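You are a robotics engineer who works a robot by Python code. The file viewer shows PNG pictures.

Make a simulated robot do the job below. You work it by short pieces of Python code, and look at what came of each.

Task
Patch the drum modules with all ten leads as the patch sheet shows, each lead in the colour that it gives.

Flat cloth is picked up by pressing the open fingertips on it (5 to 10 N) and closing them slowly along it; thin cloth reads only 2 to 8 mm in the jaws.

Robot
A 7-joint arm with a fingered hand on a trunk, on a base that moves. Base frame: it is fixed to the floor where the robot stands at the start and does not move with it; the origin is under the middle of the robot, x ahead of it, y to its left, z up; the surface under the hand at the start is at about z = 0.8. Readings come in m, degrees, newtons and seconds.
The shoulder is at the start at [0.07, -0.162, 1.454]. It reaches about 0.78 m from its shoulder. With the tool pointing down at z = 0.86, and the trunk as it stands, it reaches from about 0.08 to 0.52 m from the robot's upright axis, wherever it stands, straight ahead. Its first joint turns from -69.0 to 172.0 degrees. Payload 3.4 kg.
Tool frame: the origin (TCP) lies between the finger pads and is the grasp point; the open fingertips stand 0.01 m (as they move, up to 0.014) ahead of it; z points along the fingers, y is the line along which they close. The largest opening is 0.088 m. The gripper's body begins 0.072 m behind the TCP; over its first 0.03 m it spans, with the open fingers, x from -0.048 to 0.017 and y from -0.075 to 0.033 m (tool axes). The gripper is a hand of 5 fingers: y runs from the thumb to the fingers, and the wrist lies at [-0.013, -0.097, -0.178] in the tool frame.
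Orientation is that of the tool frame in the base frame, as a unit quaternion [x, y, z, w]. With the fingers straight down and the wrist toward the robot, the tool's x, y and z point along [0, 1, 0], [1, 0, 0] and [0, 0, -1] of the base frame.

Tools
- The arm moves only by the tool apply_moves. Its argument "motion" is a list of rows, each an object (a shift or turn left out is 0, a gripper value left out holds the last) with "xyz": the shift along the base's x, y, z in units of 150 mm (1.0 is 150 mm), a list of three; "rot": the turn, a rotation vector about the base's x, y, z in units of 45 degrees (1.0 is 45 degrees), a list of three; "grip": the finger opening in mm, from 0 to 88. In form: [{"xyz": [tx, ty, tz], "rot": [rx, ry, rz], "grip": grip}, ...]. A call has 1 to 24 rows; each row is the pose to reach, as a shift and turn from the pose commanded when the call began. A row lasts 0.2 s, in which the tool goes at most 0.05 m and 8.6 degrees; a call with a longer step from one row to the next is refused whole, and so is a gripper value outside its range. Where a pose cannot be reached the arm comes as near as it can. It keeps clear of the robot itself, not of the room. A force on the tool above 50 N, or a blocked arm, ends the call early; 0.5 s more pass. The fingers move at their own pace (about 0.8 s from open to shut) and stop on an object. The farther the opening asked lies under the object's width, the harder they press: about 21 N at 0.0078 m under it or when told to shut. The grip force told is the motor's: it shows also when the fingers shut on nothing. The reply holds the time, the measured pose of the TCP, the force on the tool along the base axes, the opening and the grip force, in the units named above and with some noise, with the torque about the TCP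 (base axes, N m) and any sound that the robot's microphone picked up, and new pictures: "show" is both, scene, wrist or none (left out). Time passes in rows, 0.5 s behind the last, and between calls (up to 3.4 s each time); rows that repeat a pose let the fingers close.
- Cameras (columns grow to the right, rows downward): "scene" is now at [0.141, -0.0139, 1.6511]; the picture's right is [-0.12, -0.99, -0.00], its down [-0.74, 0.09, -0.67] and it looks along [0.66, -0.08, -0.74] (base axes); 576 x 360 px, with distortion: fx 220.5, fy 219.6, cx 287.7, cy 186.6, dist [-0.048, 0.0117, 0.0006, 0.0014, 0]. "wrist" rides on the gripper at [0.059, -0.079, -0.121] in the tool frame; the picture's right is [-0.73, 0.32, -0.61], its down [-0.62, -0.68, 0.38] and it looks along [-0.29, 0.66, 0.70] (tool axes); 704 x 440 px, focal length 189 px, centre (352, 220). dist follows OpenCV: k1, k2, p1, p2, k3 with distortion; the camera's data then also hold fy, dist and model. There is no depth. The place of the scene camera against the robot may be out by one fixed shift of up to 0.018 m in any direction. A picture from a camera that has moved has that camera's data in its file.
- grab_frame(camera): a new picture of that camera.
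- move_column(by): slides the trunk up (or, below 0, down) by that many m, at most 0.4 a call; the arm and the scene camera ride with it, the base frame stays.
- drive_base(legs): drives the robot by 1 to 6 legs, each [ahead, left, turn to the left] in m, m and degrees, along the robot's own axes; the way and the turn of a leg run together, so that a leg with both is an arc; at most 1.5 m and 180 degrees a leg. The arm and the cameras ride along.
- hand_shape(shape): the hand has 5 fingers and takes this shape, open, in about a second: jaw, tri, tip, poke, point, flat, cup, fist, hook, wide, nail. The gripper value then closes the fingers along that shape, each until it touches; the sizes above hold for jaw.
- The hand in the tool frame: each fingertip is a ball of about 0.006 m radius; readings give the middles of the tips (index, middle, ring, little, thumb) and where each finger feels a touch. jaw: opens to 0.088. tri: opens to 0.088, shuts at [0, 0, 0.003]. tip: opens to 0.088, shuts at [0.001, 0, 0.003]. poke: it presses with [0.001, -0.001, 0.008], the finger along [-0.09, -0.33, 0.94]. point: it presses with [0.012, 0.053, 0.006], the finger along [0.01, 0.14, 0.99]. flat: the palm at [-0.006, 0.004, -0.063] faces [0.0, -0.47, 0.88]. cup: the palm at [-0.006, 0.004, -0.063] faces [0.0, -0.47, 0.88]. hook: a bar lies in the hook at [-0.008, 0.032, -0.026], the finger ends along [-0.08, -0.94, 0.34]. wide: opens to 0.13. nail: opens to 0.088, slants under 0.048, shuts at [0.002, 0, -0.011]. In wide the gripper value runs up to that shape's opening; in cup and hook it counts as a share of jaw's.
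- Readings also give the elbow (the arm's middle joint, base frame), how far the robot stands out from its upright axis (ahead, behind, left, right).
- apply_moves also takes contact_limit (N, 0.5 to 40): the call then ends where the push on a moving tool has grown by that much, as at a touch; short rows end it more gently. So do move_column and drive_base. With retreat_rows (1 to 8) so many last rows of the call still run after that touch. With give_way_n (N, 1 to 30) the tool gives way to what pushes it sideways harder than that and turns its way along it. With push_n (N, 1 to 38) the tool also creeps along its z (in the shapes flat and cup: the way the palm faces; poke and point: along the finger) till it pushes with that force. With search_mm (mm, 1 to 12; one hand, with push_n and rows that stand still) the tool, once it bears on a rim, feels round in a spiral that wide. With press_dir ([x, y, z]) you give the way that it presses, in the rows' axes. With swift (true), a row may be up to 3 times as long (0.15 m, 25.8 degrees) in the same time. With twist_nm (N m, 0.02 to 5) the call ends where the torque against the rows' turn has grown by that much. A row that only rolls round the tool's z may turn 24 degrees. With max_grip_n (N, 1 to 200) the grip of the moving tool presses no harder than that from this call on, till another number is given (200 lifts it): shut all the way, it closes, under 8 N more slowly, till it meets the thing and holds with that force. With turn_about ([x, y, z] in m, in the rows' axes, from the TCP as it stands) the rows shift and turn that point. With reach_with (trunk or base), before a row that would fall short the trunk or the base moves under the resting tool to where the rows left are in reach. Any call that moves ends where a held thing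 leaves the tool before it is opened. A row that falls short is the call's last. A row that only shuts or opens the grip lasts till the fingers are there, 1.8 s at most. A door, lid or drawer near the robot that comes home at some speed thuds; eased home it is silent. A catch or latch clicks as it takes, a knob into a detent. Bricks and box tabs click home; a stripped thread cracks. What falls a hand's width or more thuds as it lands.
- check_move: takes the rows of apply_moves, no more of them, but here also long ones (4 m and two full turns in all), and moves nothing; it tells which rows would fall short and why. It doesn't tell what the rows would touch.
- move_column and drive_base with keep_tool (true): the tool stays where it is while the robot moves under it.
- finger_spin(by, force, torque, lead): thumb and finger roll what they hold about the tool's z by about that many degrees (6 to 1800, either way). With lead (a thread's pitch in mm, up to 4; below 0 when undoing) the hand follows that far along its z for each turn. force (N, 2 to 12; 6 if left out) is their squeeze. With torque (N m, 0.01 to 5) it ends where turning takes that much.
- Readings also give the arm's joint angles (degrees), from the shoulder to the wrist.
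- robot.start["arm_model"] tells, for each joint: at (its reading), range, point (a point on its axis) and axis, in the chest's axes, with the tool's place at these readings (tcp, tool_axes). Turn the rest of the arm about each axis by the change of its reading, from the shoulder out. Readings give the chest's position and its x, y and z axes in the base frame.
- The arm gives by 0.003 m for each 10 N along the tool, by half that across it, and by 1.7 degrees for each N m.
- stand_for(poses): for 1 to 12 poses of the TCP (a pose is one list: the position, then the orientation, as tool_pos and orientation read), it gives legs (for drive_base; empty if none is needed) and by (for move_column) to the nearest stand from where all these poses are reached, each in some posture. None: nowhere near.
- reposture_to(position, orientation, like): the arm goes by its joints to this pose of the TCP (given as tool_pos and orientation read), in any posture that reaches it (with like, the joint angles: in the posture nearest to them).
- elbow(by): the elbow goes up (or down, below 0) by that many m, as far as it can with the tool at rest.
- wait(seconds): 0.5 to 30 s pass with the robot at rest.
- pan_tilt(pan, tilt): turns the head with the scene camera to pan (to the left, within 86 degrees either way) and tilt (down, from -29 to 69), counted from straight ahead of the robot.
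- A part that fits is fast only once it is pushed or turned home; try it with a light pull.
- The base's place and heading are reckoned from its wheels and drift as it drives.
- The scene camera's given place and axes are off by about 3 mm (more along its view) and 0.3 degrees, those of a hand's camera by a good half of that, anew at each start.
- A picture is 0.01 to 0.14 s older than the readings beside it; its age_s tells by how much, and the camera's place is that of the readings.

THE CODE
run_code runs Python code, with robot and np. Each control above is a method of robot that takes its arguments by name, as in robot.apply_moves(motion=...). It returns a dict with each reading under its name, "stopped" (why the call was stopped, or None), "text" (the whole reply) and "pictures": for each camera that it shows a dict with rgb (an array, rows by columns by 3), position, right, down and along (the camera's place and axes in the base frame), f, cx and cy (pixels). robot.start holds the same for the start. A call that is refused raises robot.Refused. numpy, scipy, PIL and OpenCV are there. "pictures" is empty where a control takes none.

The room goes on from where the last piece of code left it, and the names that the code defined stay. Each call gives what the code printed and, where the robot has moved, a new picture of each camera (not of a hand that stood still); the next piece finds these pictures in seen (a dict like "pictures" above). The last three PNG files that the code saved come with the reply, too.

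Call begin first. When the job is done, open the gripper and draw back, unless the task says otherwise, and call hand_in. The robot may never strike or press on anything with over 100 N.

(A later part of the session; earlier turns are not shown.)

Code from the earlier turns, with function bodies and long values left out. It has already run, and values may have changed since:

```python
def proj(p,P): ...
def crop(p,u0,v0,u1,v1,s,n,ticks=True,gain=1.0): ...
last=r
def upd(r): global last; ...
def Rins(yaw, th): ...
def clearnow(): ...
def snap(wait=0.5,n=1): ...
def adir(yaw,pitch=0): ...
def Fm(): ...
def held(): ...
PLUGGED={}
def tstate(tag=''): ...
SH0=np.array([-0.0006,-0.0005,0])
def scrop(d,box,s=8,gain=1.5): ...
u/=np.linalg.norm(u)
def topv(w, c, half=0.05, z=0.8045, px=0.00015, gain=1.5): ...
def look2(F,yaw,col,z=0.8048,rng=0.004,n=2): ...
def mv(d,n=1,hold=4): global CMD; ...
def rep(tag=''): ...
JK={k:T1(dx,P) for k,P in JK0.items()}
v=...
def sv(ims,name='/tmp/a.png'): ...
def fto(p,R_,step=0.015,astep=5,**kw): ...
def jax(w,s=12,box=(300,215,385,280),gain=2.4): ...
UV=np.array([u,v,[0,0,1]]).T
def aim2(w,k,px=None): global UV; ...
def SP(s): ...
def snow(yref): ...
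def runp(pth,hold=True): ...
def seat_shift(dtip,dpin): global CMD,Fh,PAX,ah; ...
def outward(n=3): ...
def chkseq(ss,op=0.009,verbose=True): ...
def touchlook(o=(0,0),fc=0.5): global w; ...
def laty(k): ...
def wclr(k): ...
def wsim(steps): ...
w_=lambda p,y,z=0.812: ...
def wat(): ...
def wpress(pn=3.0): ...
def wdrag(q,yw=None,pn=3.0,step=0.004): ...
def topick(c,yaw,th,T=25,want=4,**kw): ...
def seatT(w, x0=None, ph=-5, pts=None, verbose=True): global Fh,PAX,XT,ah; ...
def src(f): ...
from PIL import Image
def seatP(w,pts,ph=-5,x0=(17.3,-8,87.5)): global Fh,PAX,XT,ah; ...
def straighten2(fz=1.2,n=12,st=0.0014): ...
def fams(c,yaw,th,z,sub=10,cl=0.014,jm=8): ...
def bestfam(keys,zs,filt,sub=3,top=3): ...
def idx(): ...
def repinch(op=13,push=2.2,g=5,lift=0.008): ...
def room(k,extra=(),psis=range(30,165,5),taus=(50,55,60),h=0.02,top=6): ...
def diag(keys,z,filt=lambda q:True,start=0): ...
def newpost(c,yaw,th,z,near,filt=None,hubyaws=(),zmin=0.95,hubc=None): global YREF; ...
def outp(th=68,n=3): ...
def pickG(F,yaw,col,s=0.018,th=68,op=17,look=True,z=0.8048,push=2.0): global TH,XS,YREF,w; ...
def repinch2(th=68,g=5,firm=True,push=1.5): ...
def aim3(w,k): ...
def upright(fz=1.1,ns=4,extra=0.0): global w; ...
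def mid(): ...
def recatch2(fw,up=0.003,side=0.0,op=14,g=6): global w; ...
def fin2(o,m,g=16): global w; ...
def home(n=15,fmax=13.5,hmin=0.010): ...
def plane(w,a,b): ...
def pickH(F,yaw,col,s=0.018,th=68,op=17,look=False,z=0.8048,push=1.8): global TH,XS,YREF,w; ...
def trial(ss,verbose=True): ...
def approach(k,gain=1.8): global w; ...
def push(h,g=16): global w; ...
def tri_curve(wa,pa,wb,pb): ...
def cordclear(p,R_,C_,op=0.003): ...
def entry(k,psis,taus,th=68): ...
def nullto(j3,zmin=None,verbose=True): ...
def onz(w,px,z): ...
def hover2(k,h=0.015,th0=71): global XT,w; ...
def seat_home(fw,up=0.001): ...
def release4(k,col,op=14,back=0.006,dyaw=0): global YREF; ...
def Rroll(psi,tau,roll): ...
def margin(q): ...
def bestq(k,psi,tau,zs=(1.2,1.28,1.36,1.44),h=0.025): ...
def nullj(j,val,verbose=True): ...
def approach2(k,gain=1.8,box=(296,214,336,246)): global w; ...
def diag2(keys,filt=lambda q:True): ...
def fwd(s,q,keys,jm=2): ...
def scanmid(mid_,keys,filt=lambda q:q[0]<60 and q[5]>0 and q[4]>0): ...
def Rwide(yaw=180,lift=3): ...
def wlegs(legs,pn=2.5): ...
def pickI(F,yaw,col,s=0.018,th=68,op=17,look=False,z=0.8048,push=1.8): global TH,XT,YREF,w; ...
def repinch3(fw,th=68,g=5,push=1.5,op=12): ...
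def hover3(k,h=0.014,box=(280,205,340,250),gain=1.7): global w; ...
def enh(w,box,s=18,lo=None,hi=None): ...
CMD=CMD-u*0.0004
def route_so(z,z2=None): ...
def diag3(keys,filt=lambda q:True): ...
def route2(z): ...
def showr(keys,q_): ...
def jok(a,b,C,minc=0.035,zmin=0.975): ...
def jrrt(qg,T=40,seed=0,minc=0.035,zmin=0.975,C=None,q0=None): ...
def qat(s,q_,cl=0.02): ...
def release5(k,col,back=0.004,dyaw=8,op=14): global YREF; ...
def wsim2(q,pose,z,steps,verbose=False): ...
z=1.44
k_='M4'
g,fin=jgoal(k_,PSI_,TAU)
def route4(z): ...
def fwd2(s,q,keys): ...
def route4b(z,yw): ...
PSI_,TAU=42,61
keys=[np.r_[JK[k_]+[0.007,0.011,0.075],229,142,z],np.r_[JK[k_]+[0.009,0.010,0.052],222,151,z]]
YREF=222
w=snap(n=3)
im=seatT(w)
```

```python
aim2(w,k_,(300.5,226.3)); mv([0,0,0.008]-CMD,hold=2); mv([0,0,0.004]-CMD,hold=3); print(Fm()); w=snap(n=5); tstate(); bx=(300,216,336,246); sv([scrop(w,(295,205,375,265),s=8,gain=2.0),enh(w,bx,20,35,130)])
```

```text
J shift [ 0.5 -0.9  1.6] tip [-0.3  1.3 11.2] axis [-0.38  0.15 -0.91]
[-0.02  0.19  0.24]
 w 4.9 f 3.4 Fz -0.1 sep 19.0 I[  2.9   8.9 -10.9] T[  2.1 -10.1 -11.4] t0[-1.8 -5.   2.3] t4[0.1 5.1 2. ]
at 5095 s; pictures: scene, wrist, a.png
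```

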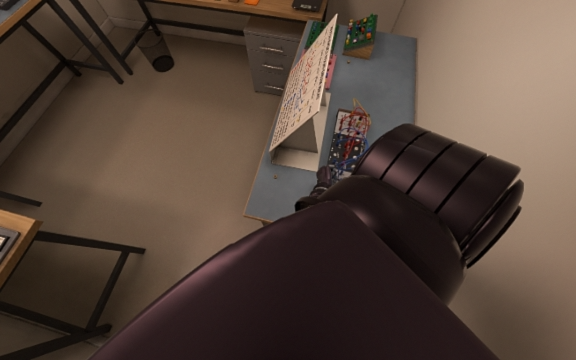

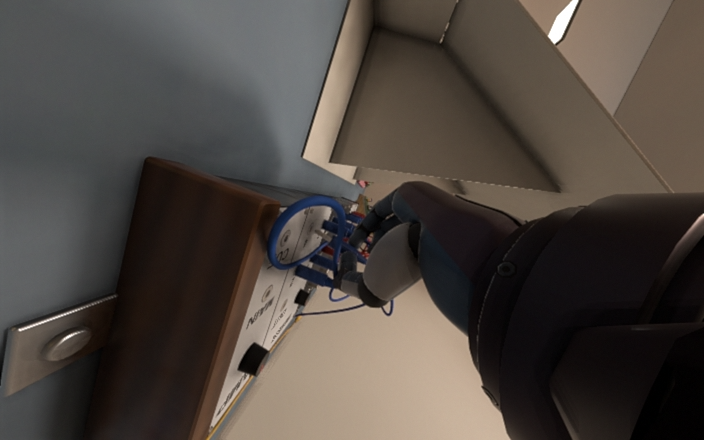

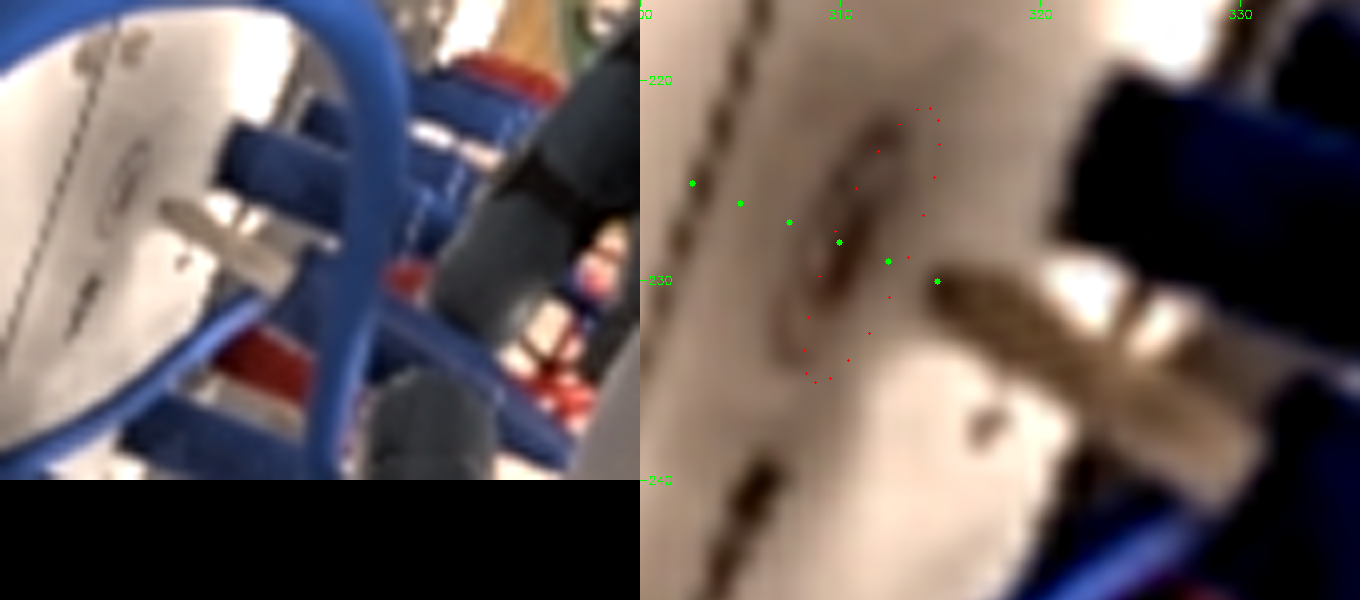

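```python
w=snap(n=3)
aim2(w,k_,(310.1,228.8))
z,im=touchlook((0,0),fc=0.45)
print(z); sv([im,enh(w,bx,20,35,130)])
```

```text
J shift [ 0.2 -1.7  0.7] tip [-0.7  0.4  3.9] axis [-0.38  0.15 -0.91]
   (0, 0) z -0.7 F [-0.1  0.1  0.6] w 4.9 read [ 0.7  0.4 -1.4]
-0.0006857142857142861
at 5107 s; pictures: scene, wrist, a.png
```

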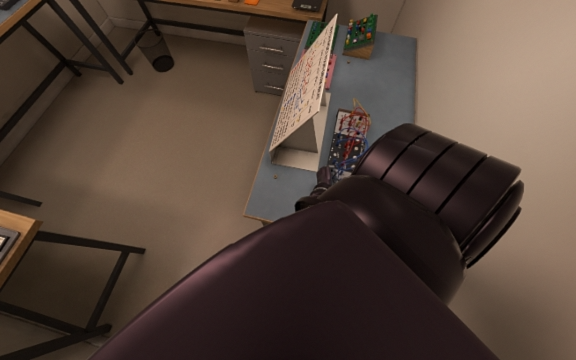

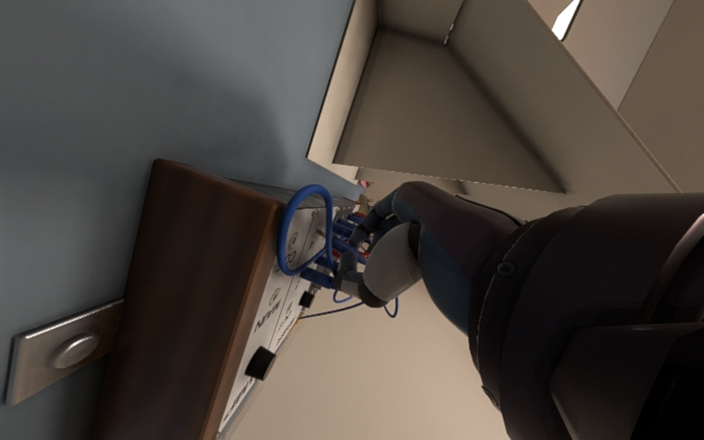

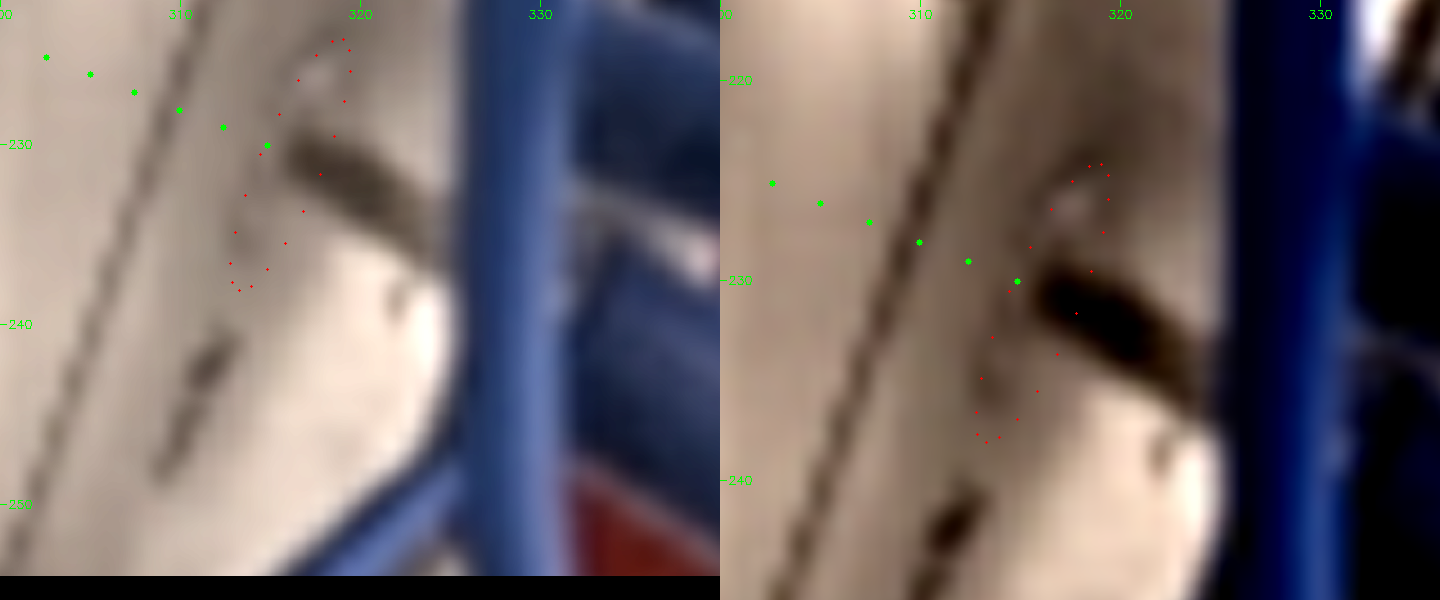

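```python
ims=[]
print('u',u,'v',v)
for o in ((-2,0),(2,0)):
    z,im=touchlook(o,fc=0.45); ims.append(enh(w,(305,220,332,242),26,35,130))
sv(ims)
```

```text
u [0.2389 0.9711 0.    ] v [-0.9711  0.2389  0.    ]
   (-2, 0) z 0.2 F [0.1 0.1 0.4] w 4.9 read [-2.8  2.3 -0.2]
   (2, 0) z 0.3 F [ 0.1 -0.4  0.6] w 4.9 read [ 2.   0.7 -0.5]
at 5118 s; pictures: scene, wrist, a.png
```

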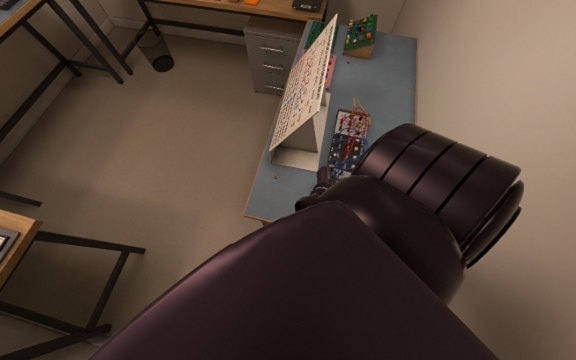

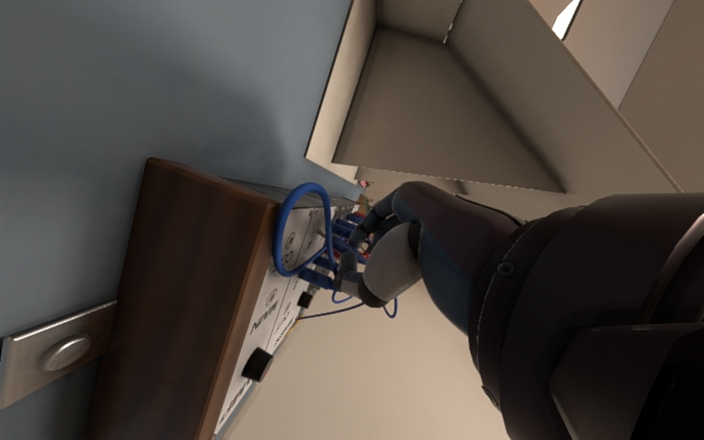

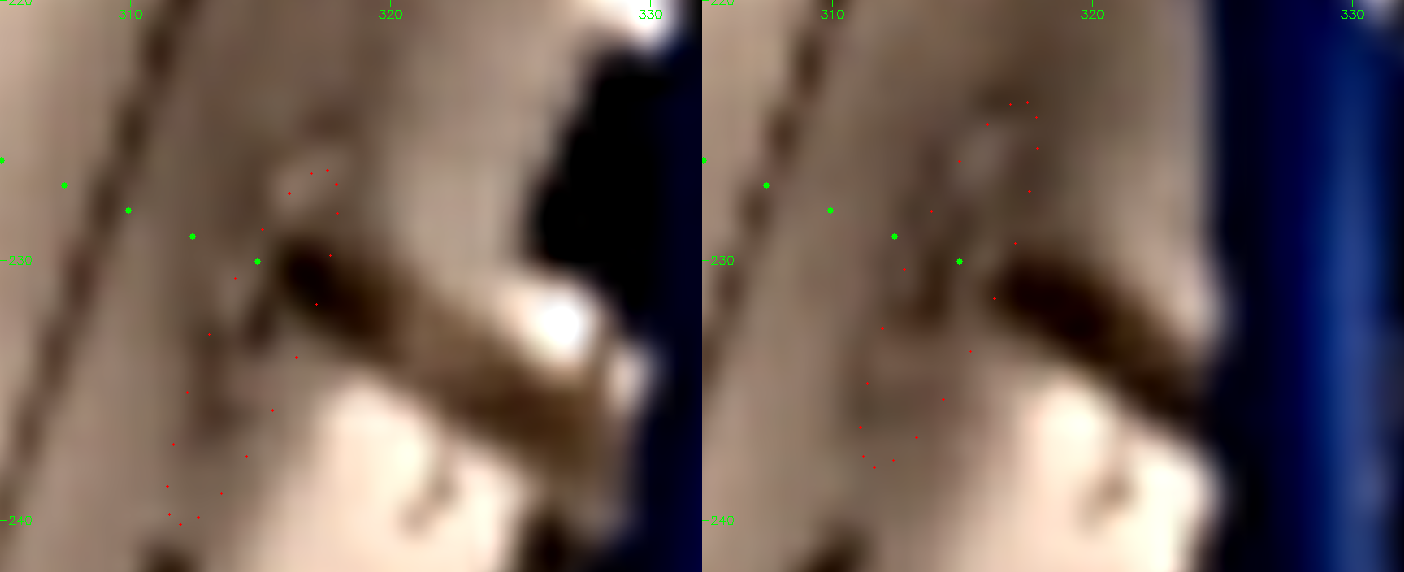

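```python
ims=[]
for o in ((0,0.8),(0,-0.8)):
    z,im=touchlook(o,fc=0.45); ims.append(enh(w,(305,220,332,242),26,35,130))
sv(ims)
```

```text
(0, 0.8) z -3.3 F [-0.   0.2  0.4] w 5.3 read [-1.6  2.3 -3.3]
   (0, -0.8) z -3.8 F [-0.2  0.2  0.1] w 5.3 read [-1.4  0.2 -3.6]
at 5149 s; pictures: scene, wrist, a.png
```

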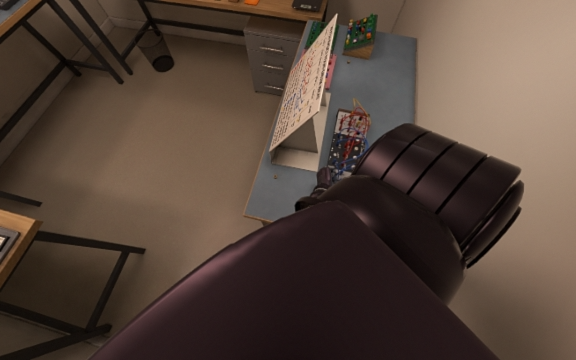

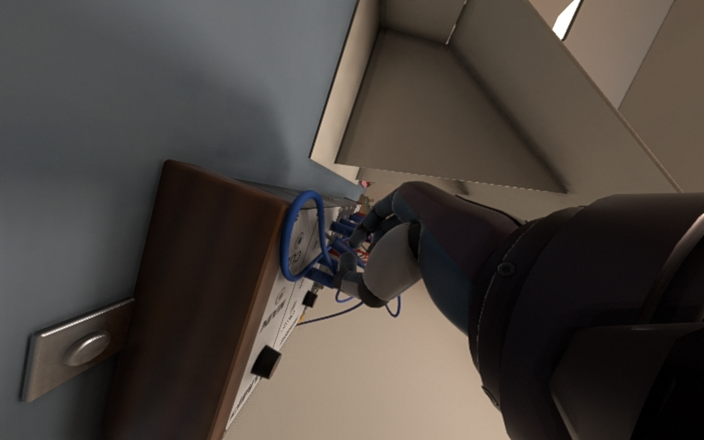

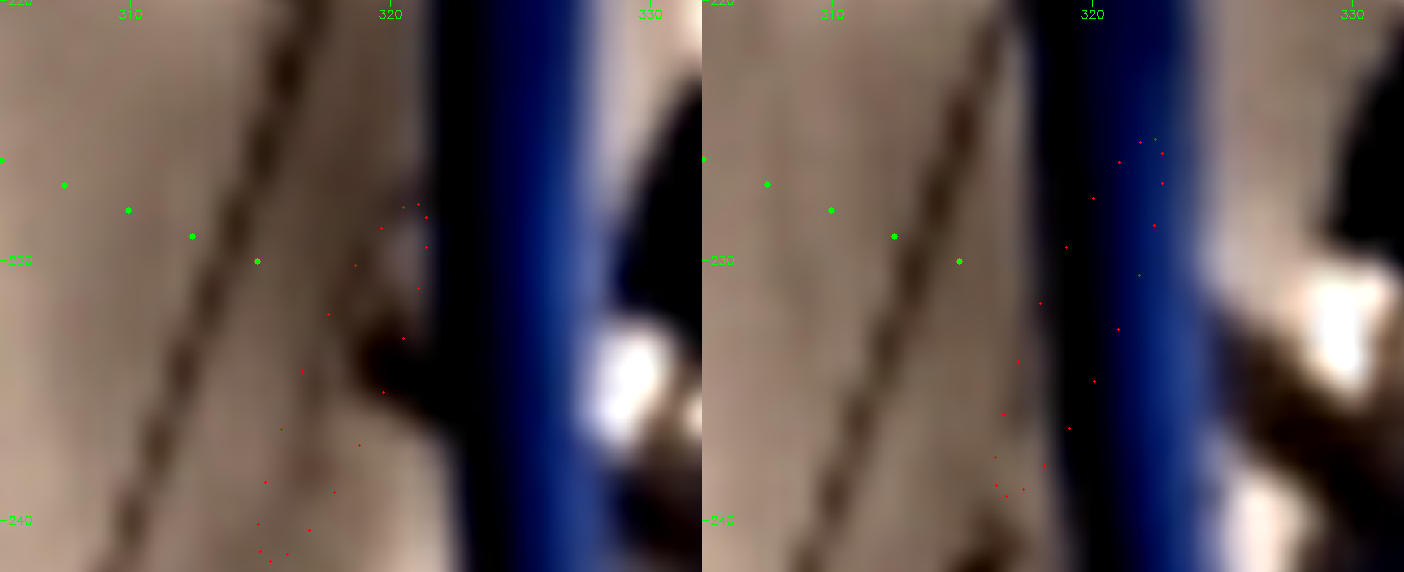

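```python
w=snap(n=4); tstate(); print('outward',outward(2),'mid',np.round(mid()*1000,1),'CMD',np.round(CMD@UV*1000,1))
sv([crop(w,290,205,380,290,10,None,gain=2.0,ticks=True), jax(w,s=10,gain=2.0)])
```

```text
w 5.3 f 2.9 Fz -0.3 sep 19.0 I[  2.9   8.9 -10.9] T[  2.1 -10.1 -11.4] t0[-3.3 -5.2  4.3] t4[-2.6  4.   5. ]
outward 0.007840452378413217 mid [ 9.7  1.7 28. ] CMD [-0.  -0.8 -3.8]
at 5150 s; pictures: scene, wrist, a.png
```

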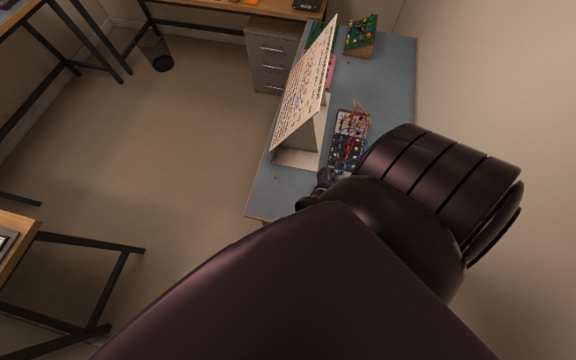

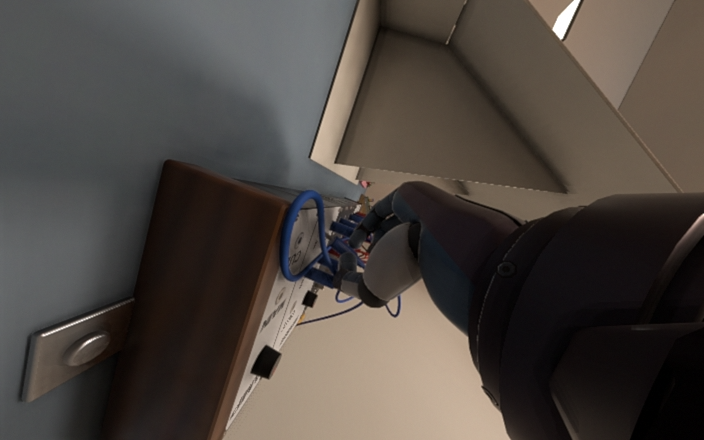

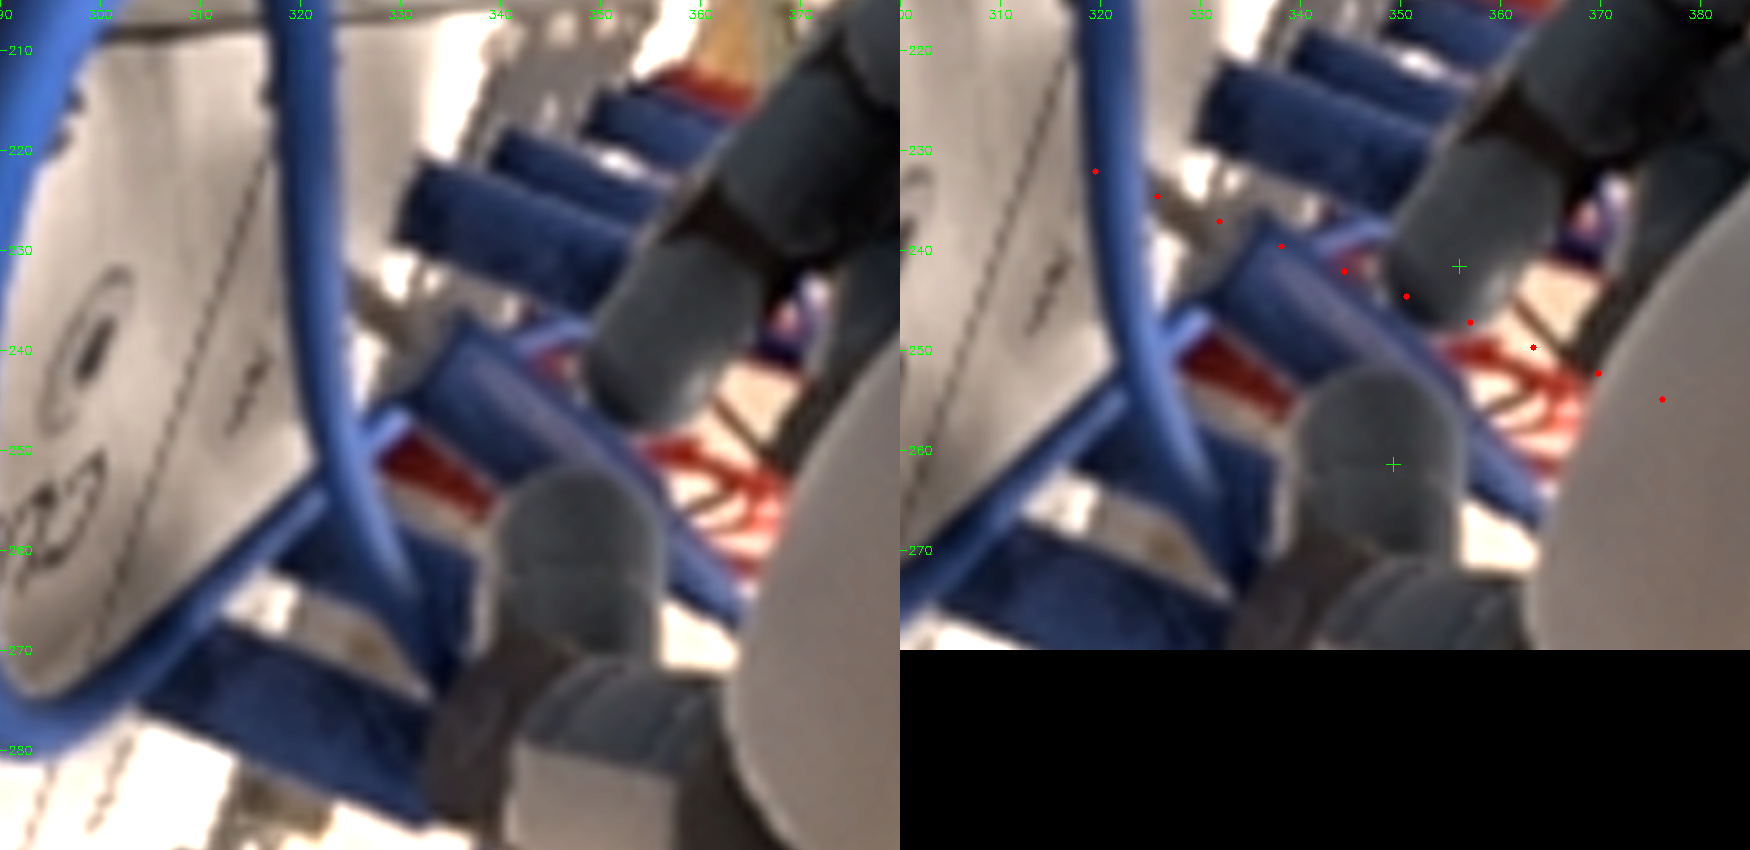

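```python
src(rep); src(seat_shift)
def backs(n,st=0.0011,flo=0.35,fhi=1.0,dz=0.0004):
    for i in range(n):
        f=Fm()[2]; mv(np.r_[-adir(PSI_)[:2]*st,-dz if f<flo else (dz if f>fhi else 0)],hold=3); rep('back')
        if not held(): return False
    return True
mv([0,0,-0.0005],hold=3); rep('down')
backs(3)
w=snap(n=4); tstate(); print('outward',outward(2),'mid',np.round(mid()*1000,1),'CMD',np.round(CMD@UV*1000,1))
sv([jax(w,s=10,gain=2.0)])
```

```text
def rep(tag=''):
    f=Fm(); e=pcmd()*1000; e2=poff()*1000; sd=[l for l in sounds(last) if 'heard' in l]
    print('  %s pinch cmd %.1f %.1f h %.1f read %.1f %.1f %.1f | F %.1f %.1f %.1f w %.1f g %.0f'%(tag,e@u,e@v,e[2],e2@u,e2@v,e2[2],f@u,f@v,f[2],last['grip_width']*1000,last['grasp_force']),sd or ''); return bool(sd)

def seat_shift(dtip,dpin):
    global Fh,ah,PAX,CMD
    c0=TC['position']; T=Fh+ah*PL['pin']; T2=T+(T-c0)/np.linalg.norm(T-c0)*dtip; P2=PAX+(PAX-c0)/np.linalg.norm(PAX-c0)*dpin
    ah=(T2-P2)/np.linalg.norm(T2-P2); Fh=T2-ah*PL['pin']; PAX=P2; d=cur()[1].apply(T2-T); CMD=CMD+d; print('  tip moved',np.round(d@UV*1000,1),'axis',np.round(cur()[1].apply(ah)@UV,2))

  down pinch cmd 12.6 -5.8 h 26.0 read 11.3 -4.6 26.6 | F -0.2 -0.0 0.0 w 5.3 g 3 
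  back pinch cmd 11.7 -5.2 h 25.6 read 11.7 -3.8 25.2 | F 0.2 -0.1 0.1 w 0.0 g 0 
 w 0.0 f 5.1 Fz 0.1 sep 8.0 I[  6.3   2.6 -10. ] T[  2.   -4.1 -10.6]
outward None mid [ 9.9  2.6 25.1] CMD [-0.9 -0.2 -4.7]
at 5156 s; pictures: scene, wrist, a.png
```

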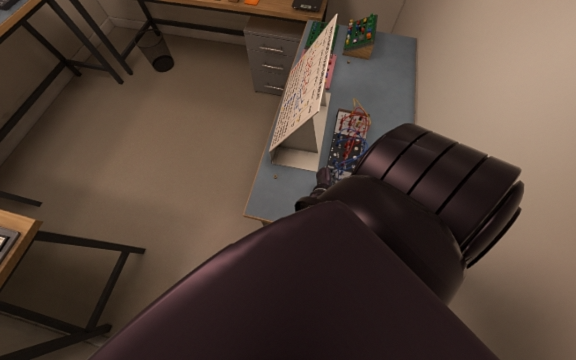

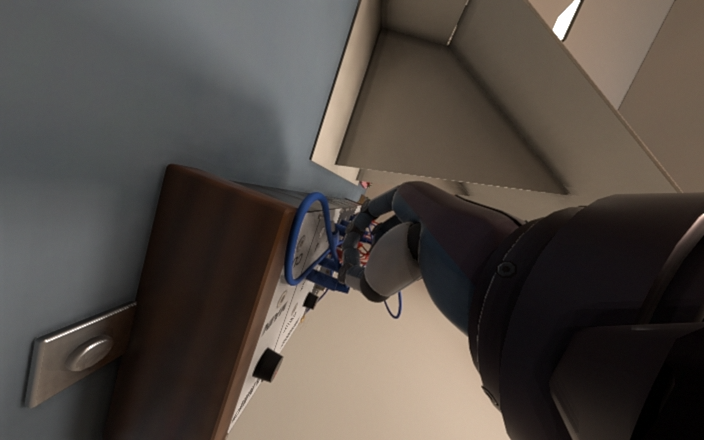

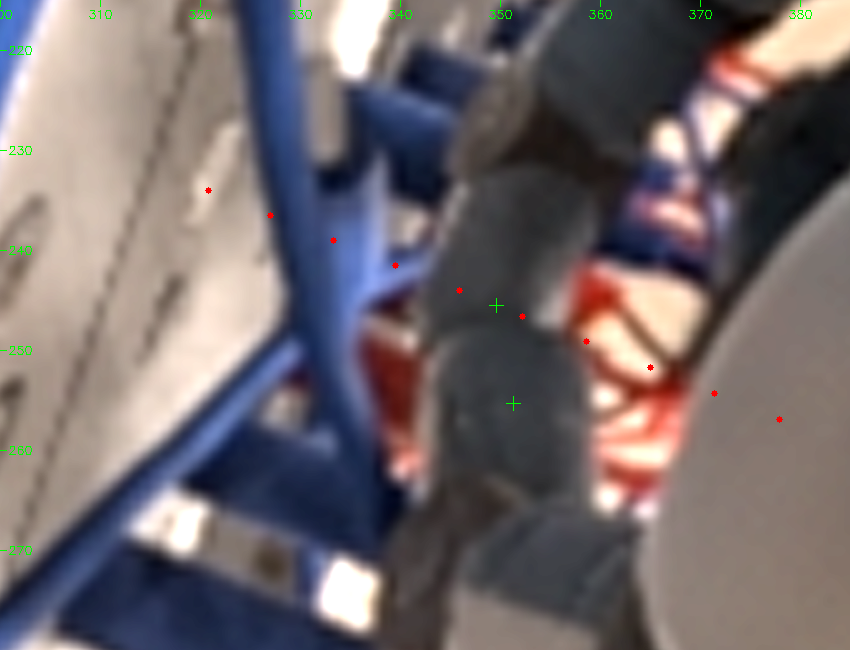

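```python
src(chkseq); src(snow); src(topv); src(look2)
print(PLUGGED); print(snow(YREF))
```

```text
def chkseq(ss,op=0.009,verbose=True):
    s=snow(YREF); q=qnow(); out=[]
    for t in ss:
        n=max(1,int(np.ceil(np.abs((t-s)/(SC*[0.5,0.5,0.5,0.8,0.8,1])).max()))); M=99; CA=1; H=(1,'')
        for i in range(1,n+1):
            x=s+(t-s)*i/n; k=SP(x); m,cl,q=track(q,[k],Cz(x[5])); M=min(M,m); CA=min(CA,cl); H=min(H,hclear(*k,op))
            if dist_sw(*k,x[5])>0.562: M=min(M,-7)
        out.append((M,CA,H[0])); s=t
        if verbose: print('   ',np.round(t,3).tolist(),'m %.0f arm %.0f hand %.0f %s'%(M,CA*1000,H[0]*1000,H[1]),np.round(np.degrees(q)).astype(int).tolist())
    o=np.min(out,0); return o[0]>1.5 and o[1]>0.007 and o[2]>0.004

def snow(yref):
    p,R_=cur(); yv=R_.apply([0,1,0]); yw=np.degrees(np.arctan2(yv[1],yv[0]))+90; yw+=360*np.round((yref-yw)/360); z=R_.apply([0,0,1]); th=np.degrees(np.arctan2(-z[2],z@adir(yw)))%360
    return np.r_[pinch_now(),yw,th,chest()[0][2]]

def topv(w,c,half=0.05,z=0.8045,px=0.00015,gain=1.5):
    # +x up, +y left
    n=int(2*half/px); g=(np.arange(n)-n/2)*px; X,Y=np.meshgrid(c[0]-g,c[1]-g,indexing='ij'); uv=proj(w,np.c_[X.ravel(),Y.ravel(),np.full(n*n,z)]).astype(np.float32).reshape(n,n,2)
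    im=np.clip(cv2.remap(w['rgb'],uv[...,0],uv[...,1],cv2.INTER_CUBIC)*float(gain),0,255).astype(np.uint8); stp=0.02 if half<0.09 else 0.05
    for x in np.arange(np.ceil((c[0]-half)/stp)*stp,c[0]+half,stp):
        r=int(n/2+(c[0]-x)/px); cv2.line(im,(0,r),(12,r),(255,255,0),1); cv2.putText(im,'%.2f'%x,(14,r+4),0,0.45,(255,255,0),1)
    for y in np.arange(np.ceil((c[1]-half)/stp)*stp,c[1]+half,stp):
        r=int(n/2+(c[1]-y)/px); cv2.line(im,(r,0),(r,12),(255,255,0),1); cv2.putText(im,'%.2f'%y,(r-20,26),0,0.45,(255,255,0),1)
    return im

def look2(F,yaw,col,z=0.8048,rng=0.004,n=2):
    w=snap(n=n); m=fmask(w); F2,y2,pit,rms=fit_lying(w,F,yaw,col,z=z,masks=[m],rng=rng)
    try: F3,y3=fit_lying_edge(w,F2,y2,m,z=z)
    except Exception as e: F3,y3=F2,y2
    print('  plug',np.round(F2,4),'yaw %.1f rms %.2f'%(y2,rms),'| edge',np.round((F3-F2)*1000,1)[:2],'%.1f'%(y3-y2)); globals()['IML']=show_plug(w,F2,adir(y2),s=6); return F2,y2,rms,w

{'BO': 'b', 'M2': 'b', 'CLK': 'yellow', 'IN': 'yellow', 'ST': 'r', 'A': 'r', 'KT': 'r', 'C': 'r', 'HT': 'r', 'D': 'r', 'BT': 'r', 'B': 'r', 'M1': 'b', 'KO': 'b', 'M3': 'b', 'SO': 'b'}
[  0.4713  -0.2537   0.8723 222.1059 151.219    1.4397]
at 5156 s; pictures: none, as the robot has not moved
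```

```python
s=snow(YREF); b=-adir(PSI_)
ss=[s+np.r_[b[:2]*0.004,0.012,2,0,0],s+np.r_[b[:2]*0.009,0.03,6,-3,0],s+np.r_[b[:2]*0.009,0.09,14,-20,0],s+np.r_[b[:2]*0.0,0.11,20,-32,0]]
ok=chkseq(ss,op=0.002); print(ok)
if ok:
    for t in ss:
        r=fto(*SP(t),step=0.008,contact_limit=3.0)
        if r['stopped']: print(r['stopped']); break
    YREF=ss[-1][3]
    w=snap(n=3); sv([topv(w,(0.49,-0.26),half=0.1,z=0.85,px=0.00022,gain=1.6)])
```

```text
[0.468, -0.256, 0.884, 224.106, 151.219, 1.44] m 15 arm 50 hand 9 M2 [-22, 23, -19, 79, 117, 66, -128]
    [0.465, -0.26, 0.902, 228.106, 148.219, 1.44] m 17 arm 55 hand 17 M2 [-27, 26, -17, 88, 119, 63, -131]
    [0.465, -0.26, 0.962, 236.106, 131.219, 1.44] m 20 arm 35 hand 32 M2 [-41, 41, -10, 112, 142, 54, -135]
    [0.471, -0.254, 0.982, 242.106, 119.219, 1.44] m 10 arm 14 hand 84 M2 [-51, 54, -3, 116, 154, 42, -128]
True
   elbow by 0.050 -> [0.6608, -0.3105, 1.33]
at 5170 s; pictures: scene, wrist, a.png
```

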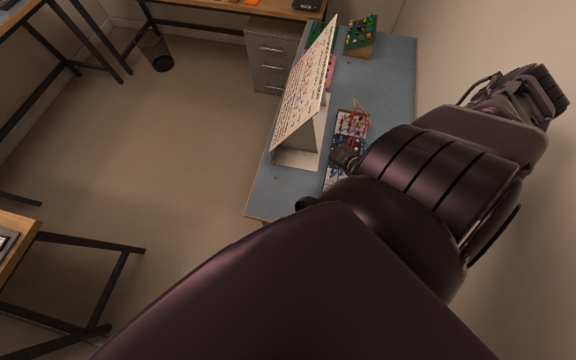

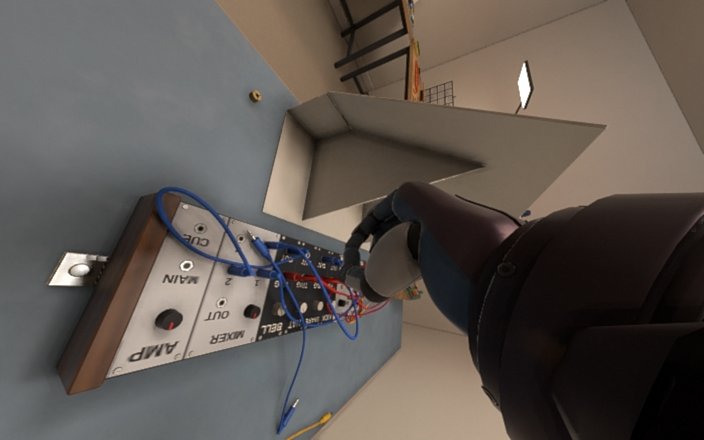

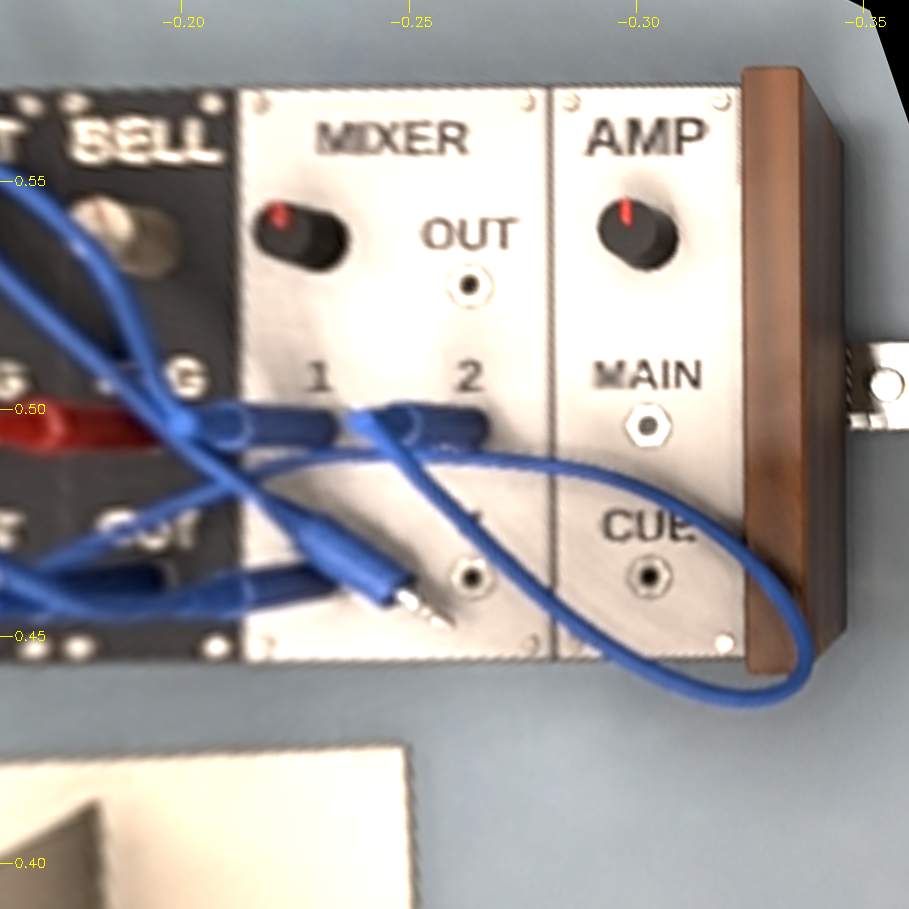

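```python
wA=w
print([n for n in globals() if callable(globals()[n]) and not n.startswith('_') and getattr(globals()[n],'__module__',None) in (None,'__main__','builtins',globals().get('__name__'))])
sv([crop(wA,225,205,345,325,8,None,gain=1.6,ticks=True)])
print(last['joint angles'],snow(YREF))
```

```text
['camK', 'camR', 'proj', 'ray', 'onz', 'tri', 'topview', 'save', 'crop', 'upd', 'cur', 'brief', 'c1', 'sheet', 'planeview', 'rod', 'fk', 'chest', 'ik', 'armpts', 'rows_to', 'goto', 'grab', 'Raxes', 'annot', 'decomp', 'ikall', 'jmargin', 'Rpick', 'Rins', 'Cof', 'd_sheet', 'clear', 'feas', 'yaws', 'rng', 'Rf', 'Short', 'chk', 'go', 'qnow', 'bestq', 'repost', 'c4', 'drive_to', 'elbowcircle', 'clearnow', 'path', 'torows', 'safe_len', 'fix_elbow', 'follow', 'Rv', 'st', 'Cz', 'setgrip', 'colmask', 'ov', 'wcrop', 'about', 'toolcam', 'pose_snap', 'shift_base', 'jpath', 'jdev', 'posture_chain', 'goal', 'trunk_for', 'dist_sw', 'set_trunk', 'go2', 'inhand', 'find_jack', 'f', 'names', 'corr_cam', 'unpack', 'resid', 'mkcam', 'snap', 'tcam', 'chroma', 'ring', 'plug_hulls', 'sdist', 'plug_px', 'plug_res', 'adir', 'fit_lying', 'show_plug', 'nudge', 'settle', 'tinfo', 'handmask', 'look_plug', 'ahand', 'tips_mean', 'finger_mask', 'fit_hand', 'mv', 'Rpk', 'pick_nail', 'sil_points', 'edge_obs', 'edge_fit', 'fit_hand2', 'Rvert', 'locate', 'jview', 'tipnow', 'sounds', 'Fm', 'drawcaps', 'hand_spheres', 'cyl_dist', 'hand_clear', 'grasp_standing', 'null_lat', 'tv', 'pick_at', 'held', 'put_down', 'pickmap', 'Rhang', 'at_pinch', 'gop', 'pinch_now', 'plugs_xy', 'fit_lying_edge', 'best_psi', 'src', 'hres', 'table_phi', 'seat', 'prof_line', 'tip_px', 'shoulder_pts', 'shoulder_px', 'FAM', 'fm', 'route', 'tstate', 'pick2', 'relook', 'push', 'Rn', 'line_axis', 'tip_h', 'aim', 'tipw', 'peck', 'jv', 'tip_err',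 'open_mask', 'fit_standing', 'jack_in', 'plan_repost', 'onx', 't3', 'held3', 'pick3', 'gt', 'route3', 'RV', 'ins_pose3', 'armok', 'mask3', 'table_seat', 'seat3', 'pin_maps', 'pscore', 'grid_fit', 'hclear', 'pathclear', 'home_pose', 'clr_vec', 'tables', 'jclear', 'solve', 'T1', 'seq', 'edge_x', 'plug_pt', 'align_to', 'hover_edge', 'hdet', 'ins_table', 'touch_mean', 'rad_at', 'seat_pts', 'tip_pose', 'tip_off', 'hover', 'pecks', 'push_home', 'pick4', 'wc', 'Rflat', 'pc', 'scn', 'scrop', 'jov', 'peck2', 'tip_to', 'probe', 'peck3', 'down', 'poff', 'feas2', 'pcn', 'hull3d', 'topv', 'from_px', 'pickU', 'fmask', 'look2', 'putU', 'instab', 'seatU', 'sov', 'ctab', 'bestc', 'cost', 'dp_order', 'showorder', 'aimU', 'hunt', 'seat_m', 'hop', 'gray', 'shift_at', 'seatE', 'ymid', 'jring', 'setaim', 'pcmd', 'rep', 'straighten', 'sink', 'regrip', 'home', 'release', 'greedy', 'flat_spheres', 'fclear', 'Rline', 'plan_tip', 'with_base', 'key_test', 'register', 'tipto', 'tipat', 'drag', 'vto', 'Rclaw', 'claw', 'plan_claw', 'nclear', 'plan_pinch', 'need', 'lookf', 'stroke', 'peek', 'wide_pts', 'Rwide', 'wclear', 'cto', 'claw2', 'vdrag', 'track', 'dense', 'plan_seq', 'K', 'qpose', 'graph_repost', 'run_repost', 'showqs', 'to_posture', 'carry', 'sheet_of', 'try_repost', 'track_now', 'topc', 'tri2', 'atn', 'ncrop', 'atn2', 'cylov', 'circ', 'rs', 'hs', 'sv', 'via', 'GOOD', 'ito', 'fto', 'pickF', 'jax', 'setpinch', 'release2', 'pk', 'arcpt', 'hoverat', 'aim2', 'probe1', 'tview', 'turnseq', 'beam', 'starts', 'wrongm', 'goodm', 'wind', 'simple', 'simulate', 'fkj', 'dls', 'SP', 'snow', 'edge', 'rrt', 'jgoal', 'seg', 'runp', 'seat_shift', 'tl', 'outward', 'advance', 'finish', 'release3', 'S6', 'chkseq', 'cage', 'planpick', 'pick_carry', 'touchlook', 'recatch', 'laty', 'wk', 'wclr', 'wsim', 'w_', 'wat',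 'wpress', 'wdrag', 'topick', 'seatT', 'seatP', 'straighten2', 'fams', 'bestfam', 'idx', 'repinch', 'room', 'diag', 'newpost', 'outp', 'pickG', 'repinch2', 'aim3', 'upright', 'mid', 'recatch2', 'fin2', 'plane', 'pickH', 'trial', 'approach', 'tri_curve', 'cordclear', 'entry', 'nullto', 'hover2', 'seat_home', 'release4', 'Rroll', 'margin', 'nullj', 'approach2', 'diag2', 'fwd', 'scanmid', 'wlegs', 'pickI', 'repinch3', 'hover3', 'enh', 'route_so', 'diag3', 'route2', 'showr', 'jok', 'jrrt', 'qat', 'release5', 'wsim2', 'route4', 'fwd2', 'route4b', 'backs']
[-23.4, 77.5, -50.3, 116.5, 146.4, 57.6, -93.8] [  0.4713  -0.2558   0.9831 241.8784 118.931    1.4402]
at 5170 s; pictures: a.png
```

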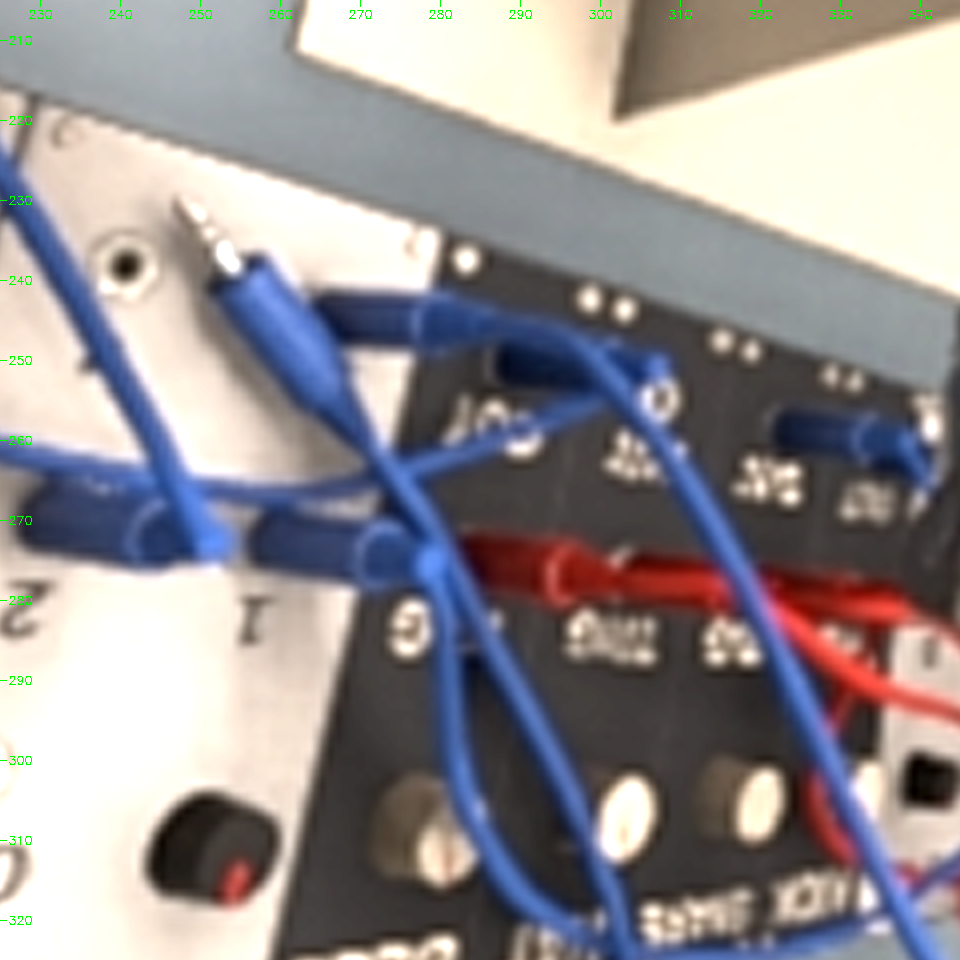

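```python
for t in ([0.50,-0.21,0.99,242,115,1.44],[0.52,-0.27,0.985,242,105,1.44],[0.47,-0.30,0.96,242,125,1.44],[0.49,-0.25,0.985,242,90,1.44],[0.49,-0.25,0.985,230,75,1.44]):
    print(trial([t]))
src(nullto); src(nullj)
```

```text
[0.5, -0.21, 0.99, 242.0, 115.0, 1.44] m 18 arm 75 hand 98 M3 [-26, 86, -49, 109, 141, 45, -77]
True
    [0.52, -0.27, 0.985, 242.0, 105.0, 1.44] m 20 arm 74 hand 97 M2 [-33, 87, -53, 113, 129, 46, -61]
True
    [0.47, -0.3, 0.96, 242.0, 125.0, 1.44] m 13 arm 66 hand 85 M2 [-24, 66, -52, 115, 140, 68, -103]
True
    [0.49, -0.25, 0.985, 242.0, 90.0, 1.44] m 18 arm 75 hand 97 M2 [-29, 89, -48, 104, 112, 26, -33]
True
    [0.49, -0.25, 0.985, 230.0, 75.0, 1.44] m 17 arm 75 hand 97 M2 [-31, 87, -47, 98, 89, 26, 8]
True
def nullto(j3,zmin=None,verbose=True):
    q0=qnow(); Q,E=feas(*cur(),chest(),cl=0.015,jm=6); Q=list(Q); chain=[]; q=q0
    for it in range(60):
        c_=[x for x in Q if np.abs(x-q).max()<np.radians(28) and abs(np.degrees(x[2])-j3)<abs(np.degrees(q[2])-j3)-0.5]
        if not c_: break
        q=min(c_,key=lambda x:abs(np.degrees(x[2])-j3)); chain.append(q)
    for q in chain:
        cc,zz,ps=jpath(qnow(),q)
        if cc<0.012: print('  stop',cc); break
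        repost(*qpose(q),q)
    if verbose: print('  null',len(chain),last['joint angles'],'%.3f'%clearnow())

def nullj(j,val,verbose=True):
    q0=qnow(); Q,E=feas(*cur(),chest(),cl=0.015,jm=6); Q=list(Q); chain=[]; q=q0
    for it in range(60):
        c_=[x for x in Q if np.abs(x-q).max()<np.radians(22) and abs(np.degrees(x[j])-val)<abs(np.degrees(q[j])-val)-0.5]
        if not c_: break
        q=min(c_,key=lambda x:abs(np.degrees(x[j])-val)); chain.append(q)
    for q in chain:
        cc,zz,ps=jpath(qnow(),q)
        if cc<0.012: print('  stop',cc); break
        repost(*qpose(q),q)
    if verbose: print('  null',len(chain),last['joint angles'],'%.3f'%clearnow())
at 5170 s; pictures: none, as the robot has not moved
```

```python
runp([np.array([0.49,-0.25,0.985,242,90,1.44])],hold=False); wB=snap(n=3)
runp([np.array([0.49,-0.25,0.985,230,75,1.44])],hold=False); wC=snap(n=3)
print(wA['position'],wB['position'],wC['position'])
def around(w_,P,h=50,s=8,gain=1.6):
    c=proj(w_,np.array(P))[0]; b=(int(c[0]-h),int(c[1]-h),int(c[0]+h),int(c[1]+h)); return crop(w_,*b,s,None,gain=gain,ticks=True)
sv([around(wB,(0.48,-0.25,0.88)),around(wC,(0.48,-0.25,0.88))])
```

```text
[0.49, -0.25, 0.98, 242.0, 90.0, 1.44] w 0.0 f 5.3 [-29, 89, -49, 105, 112, 27, -34] 0.085
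   [0.49, -0.25, 0.98, 230.0, 75.0, 1.44] w 0.0 f 4.8 [-30, 87, -49, 99, 92, 27, 5] 0.085
[ 0.4901 -0.3852  1.053 ] [ 0.5311 -0.3359  1.0978] [ 0.5319 -0.3221  1.1064]
at 5175 s; pictures: scene, wrist, a.png
```

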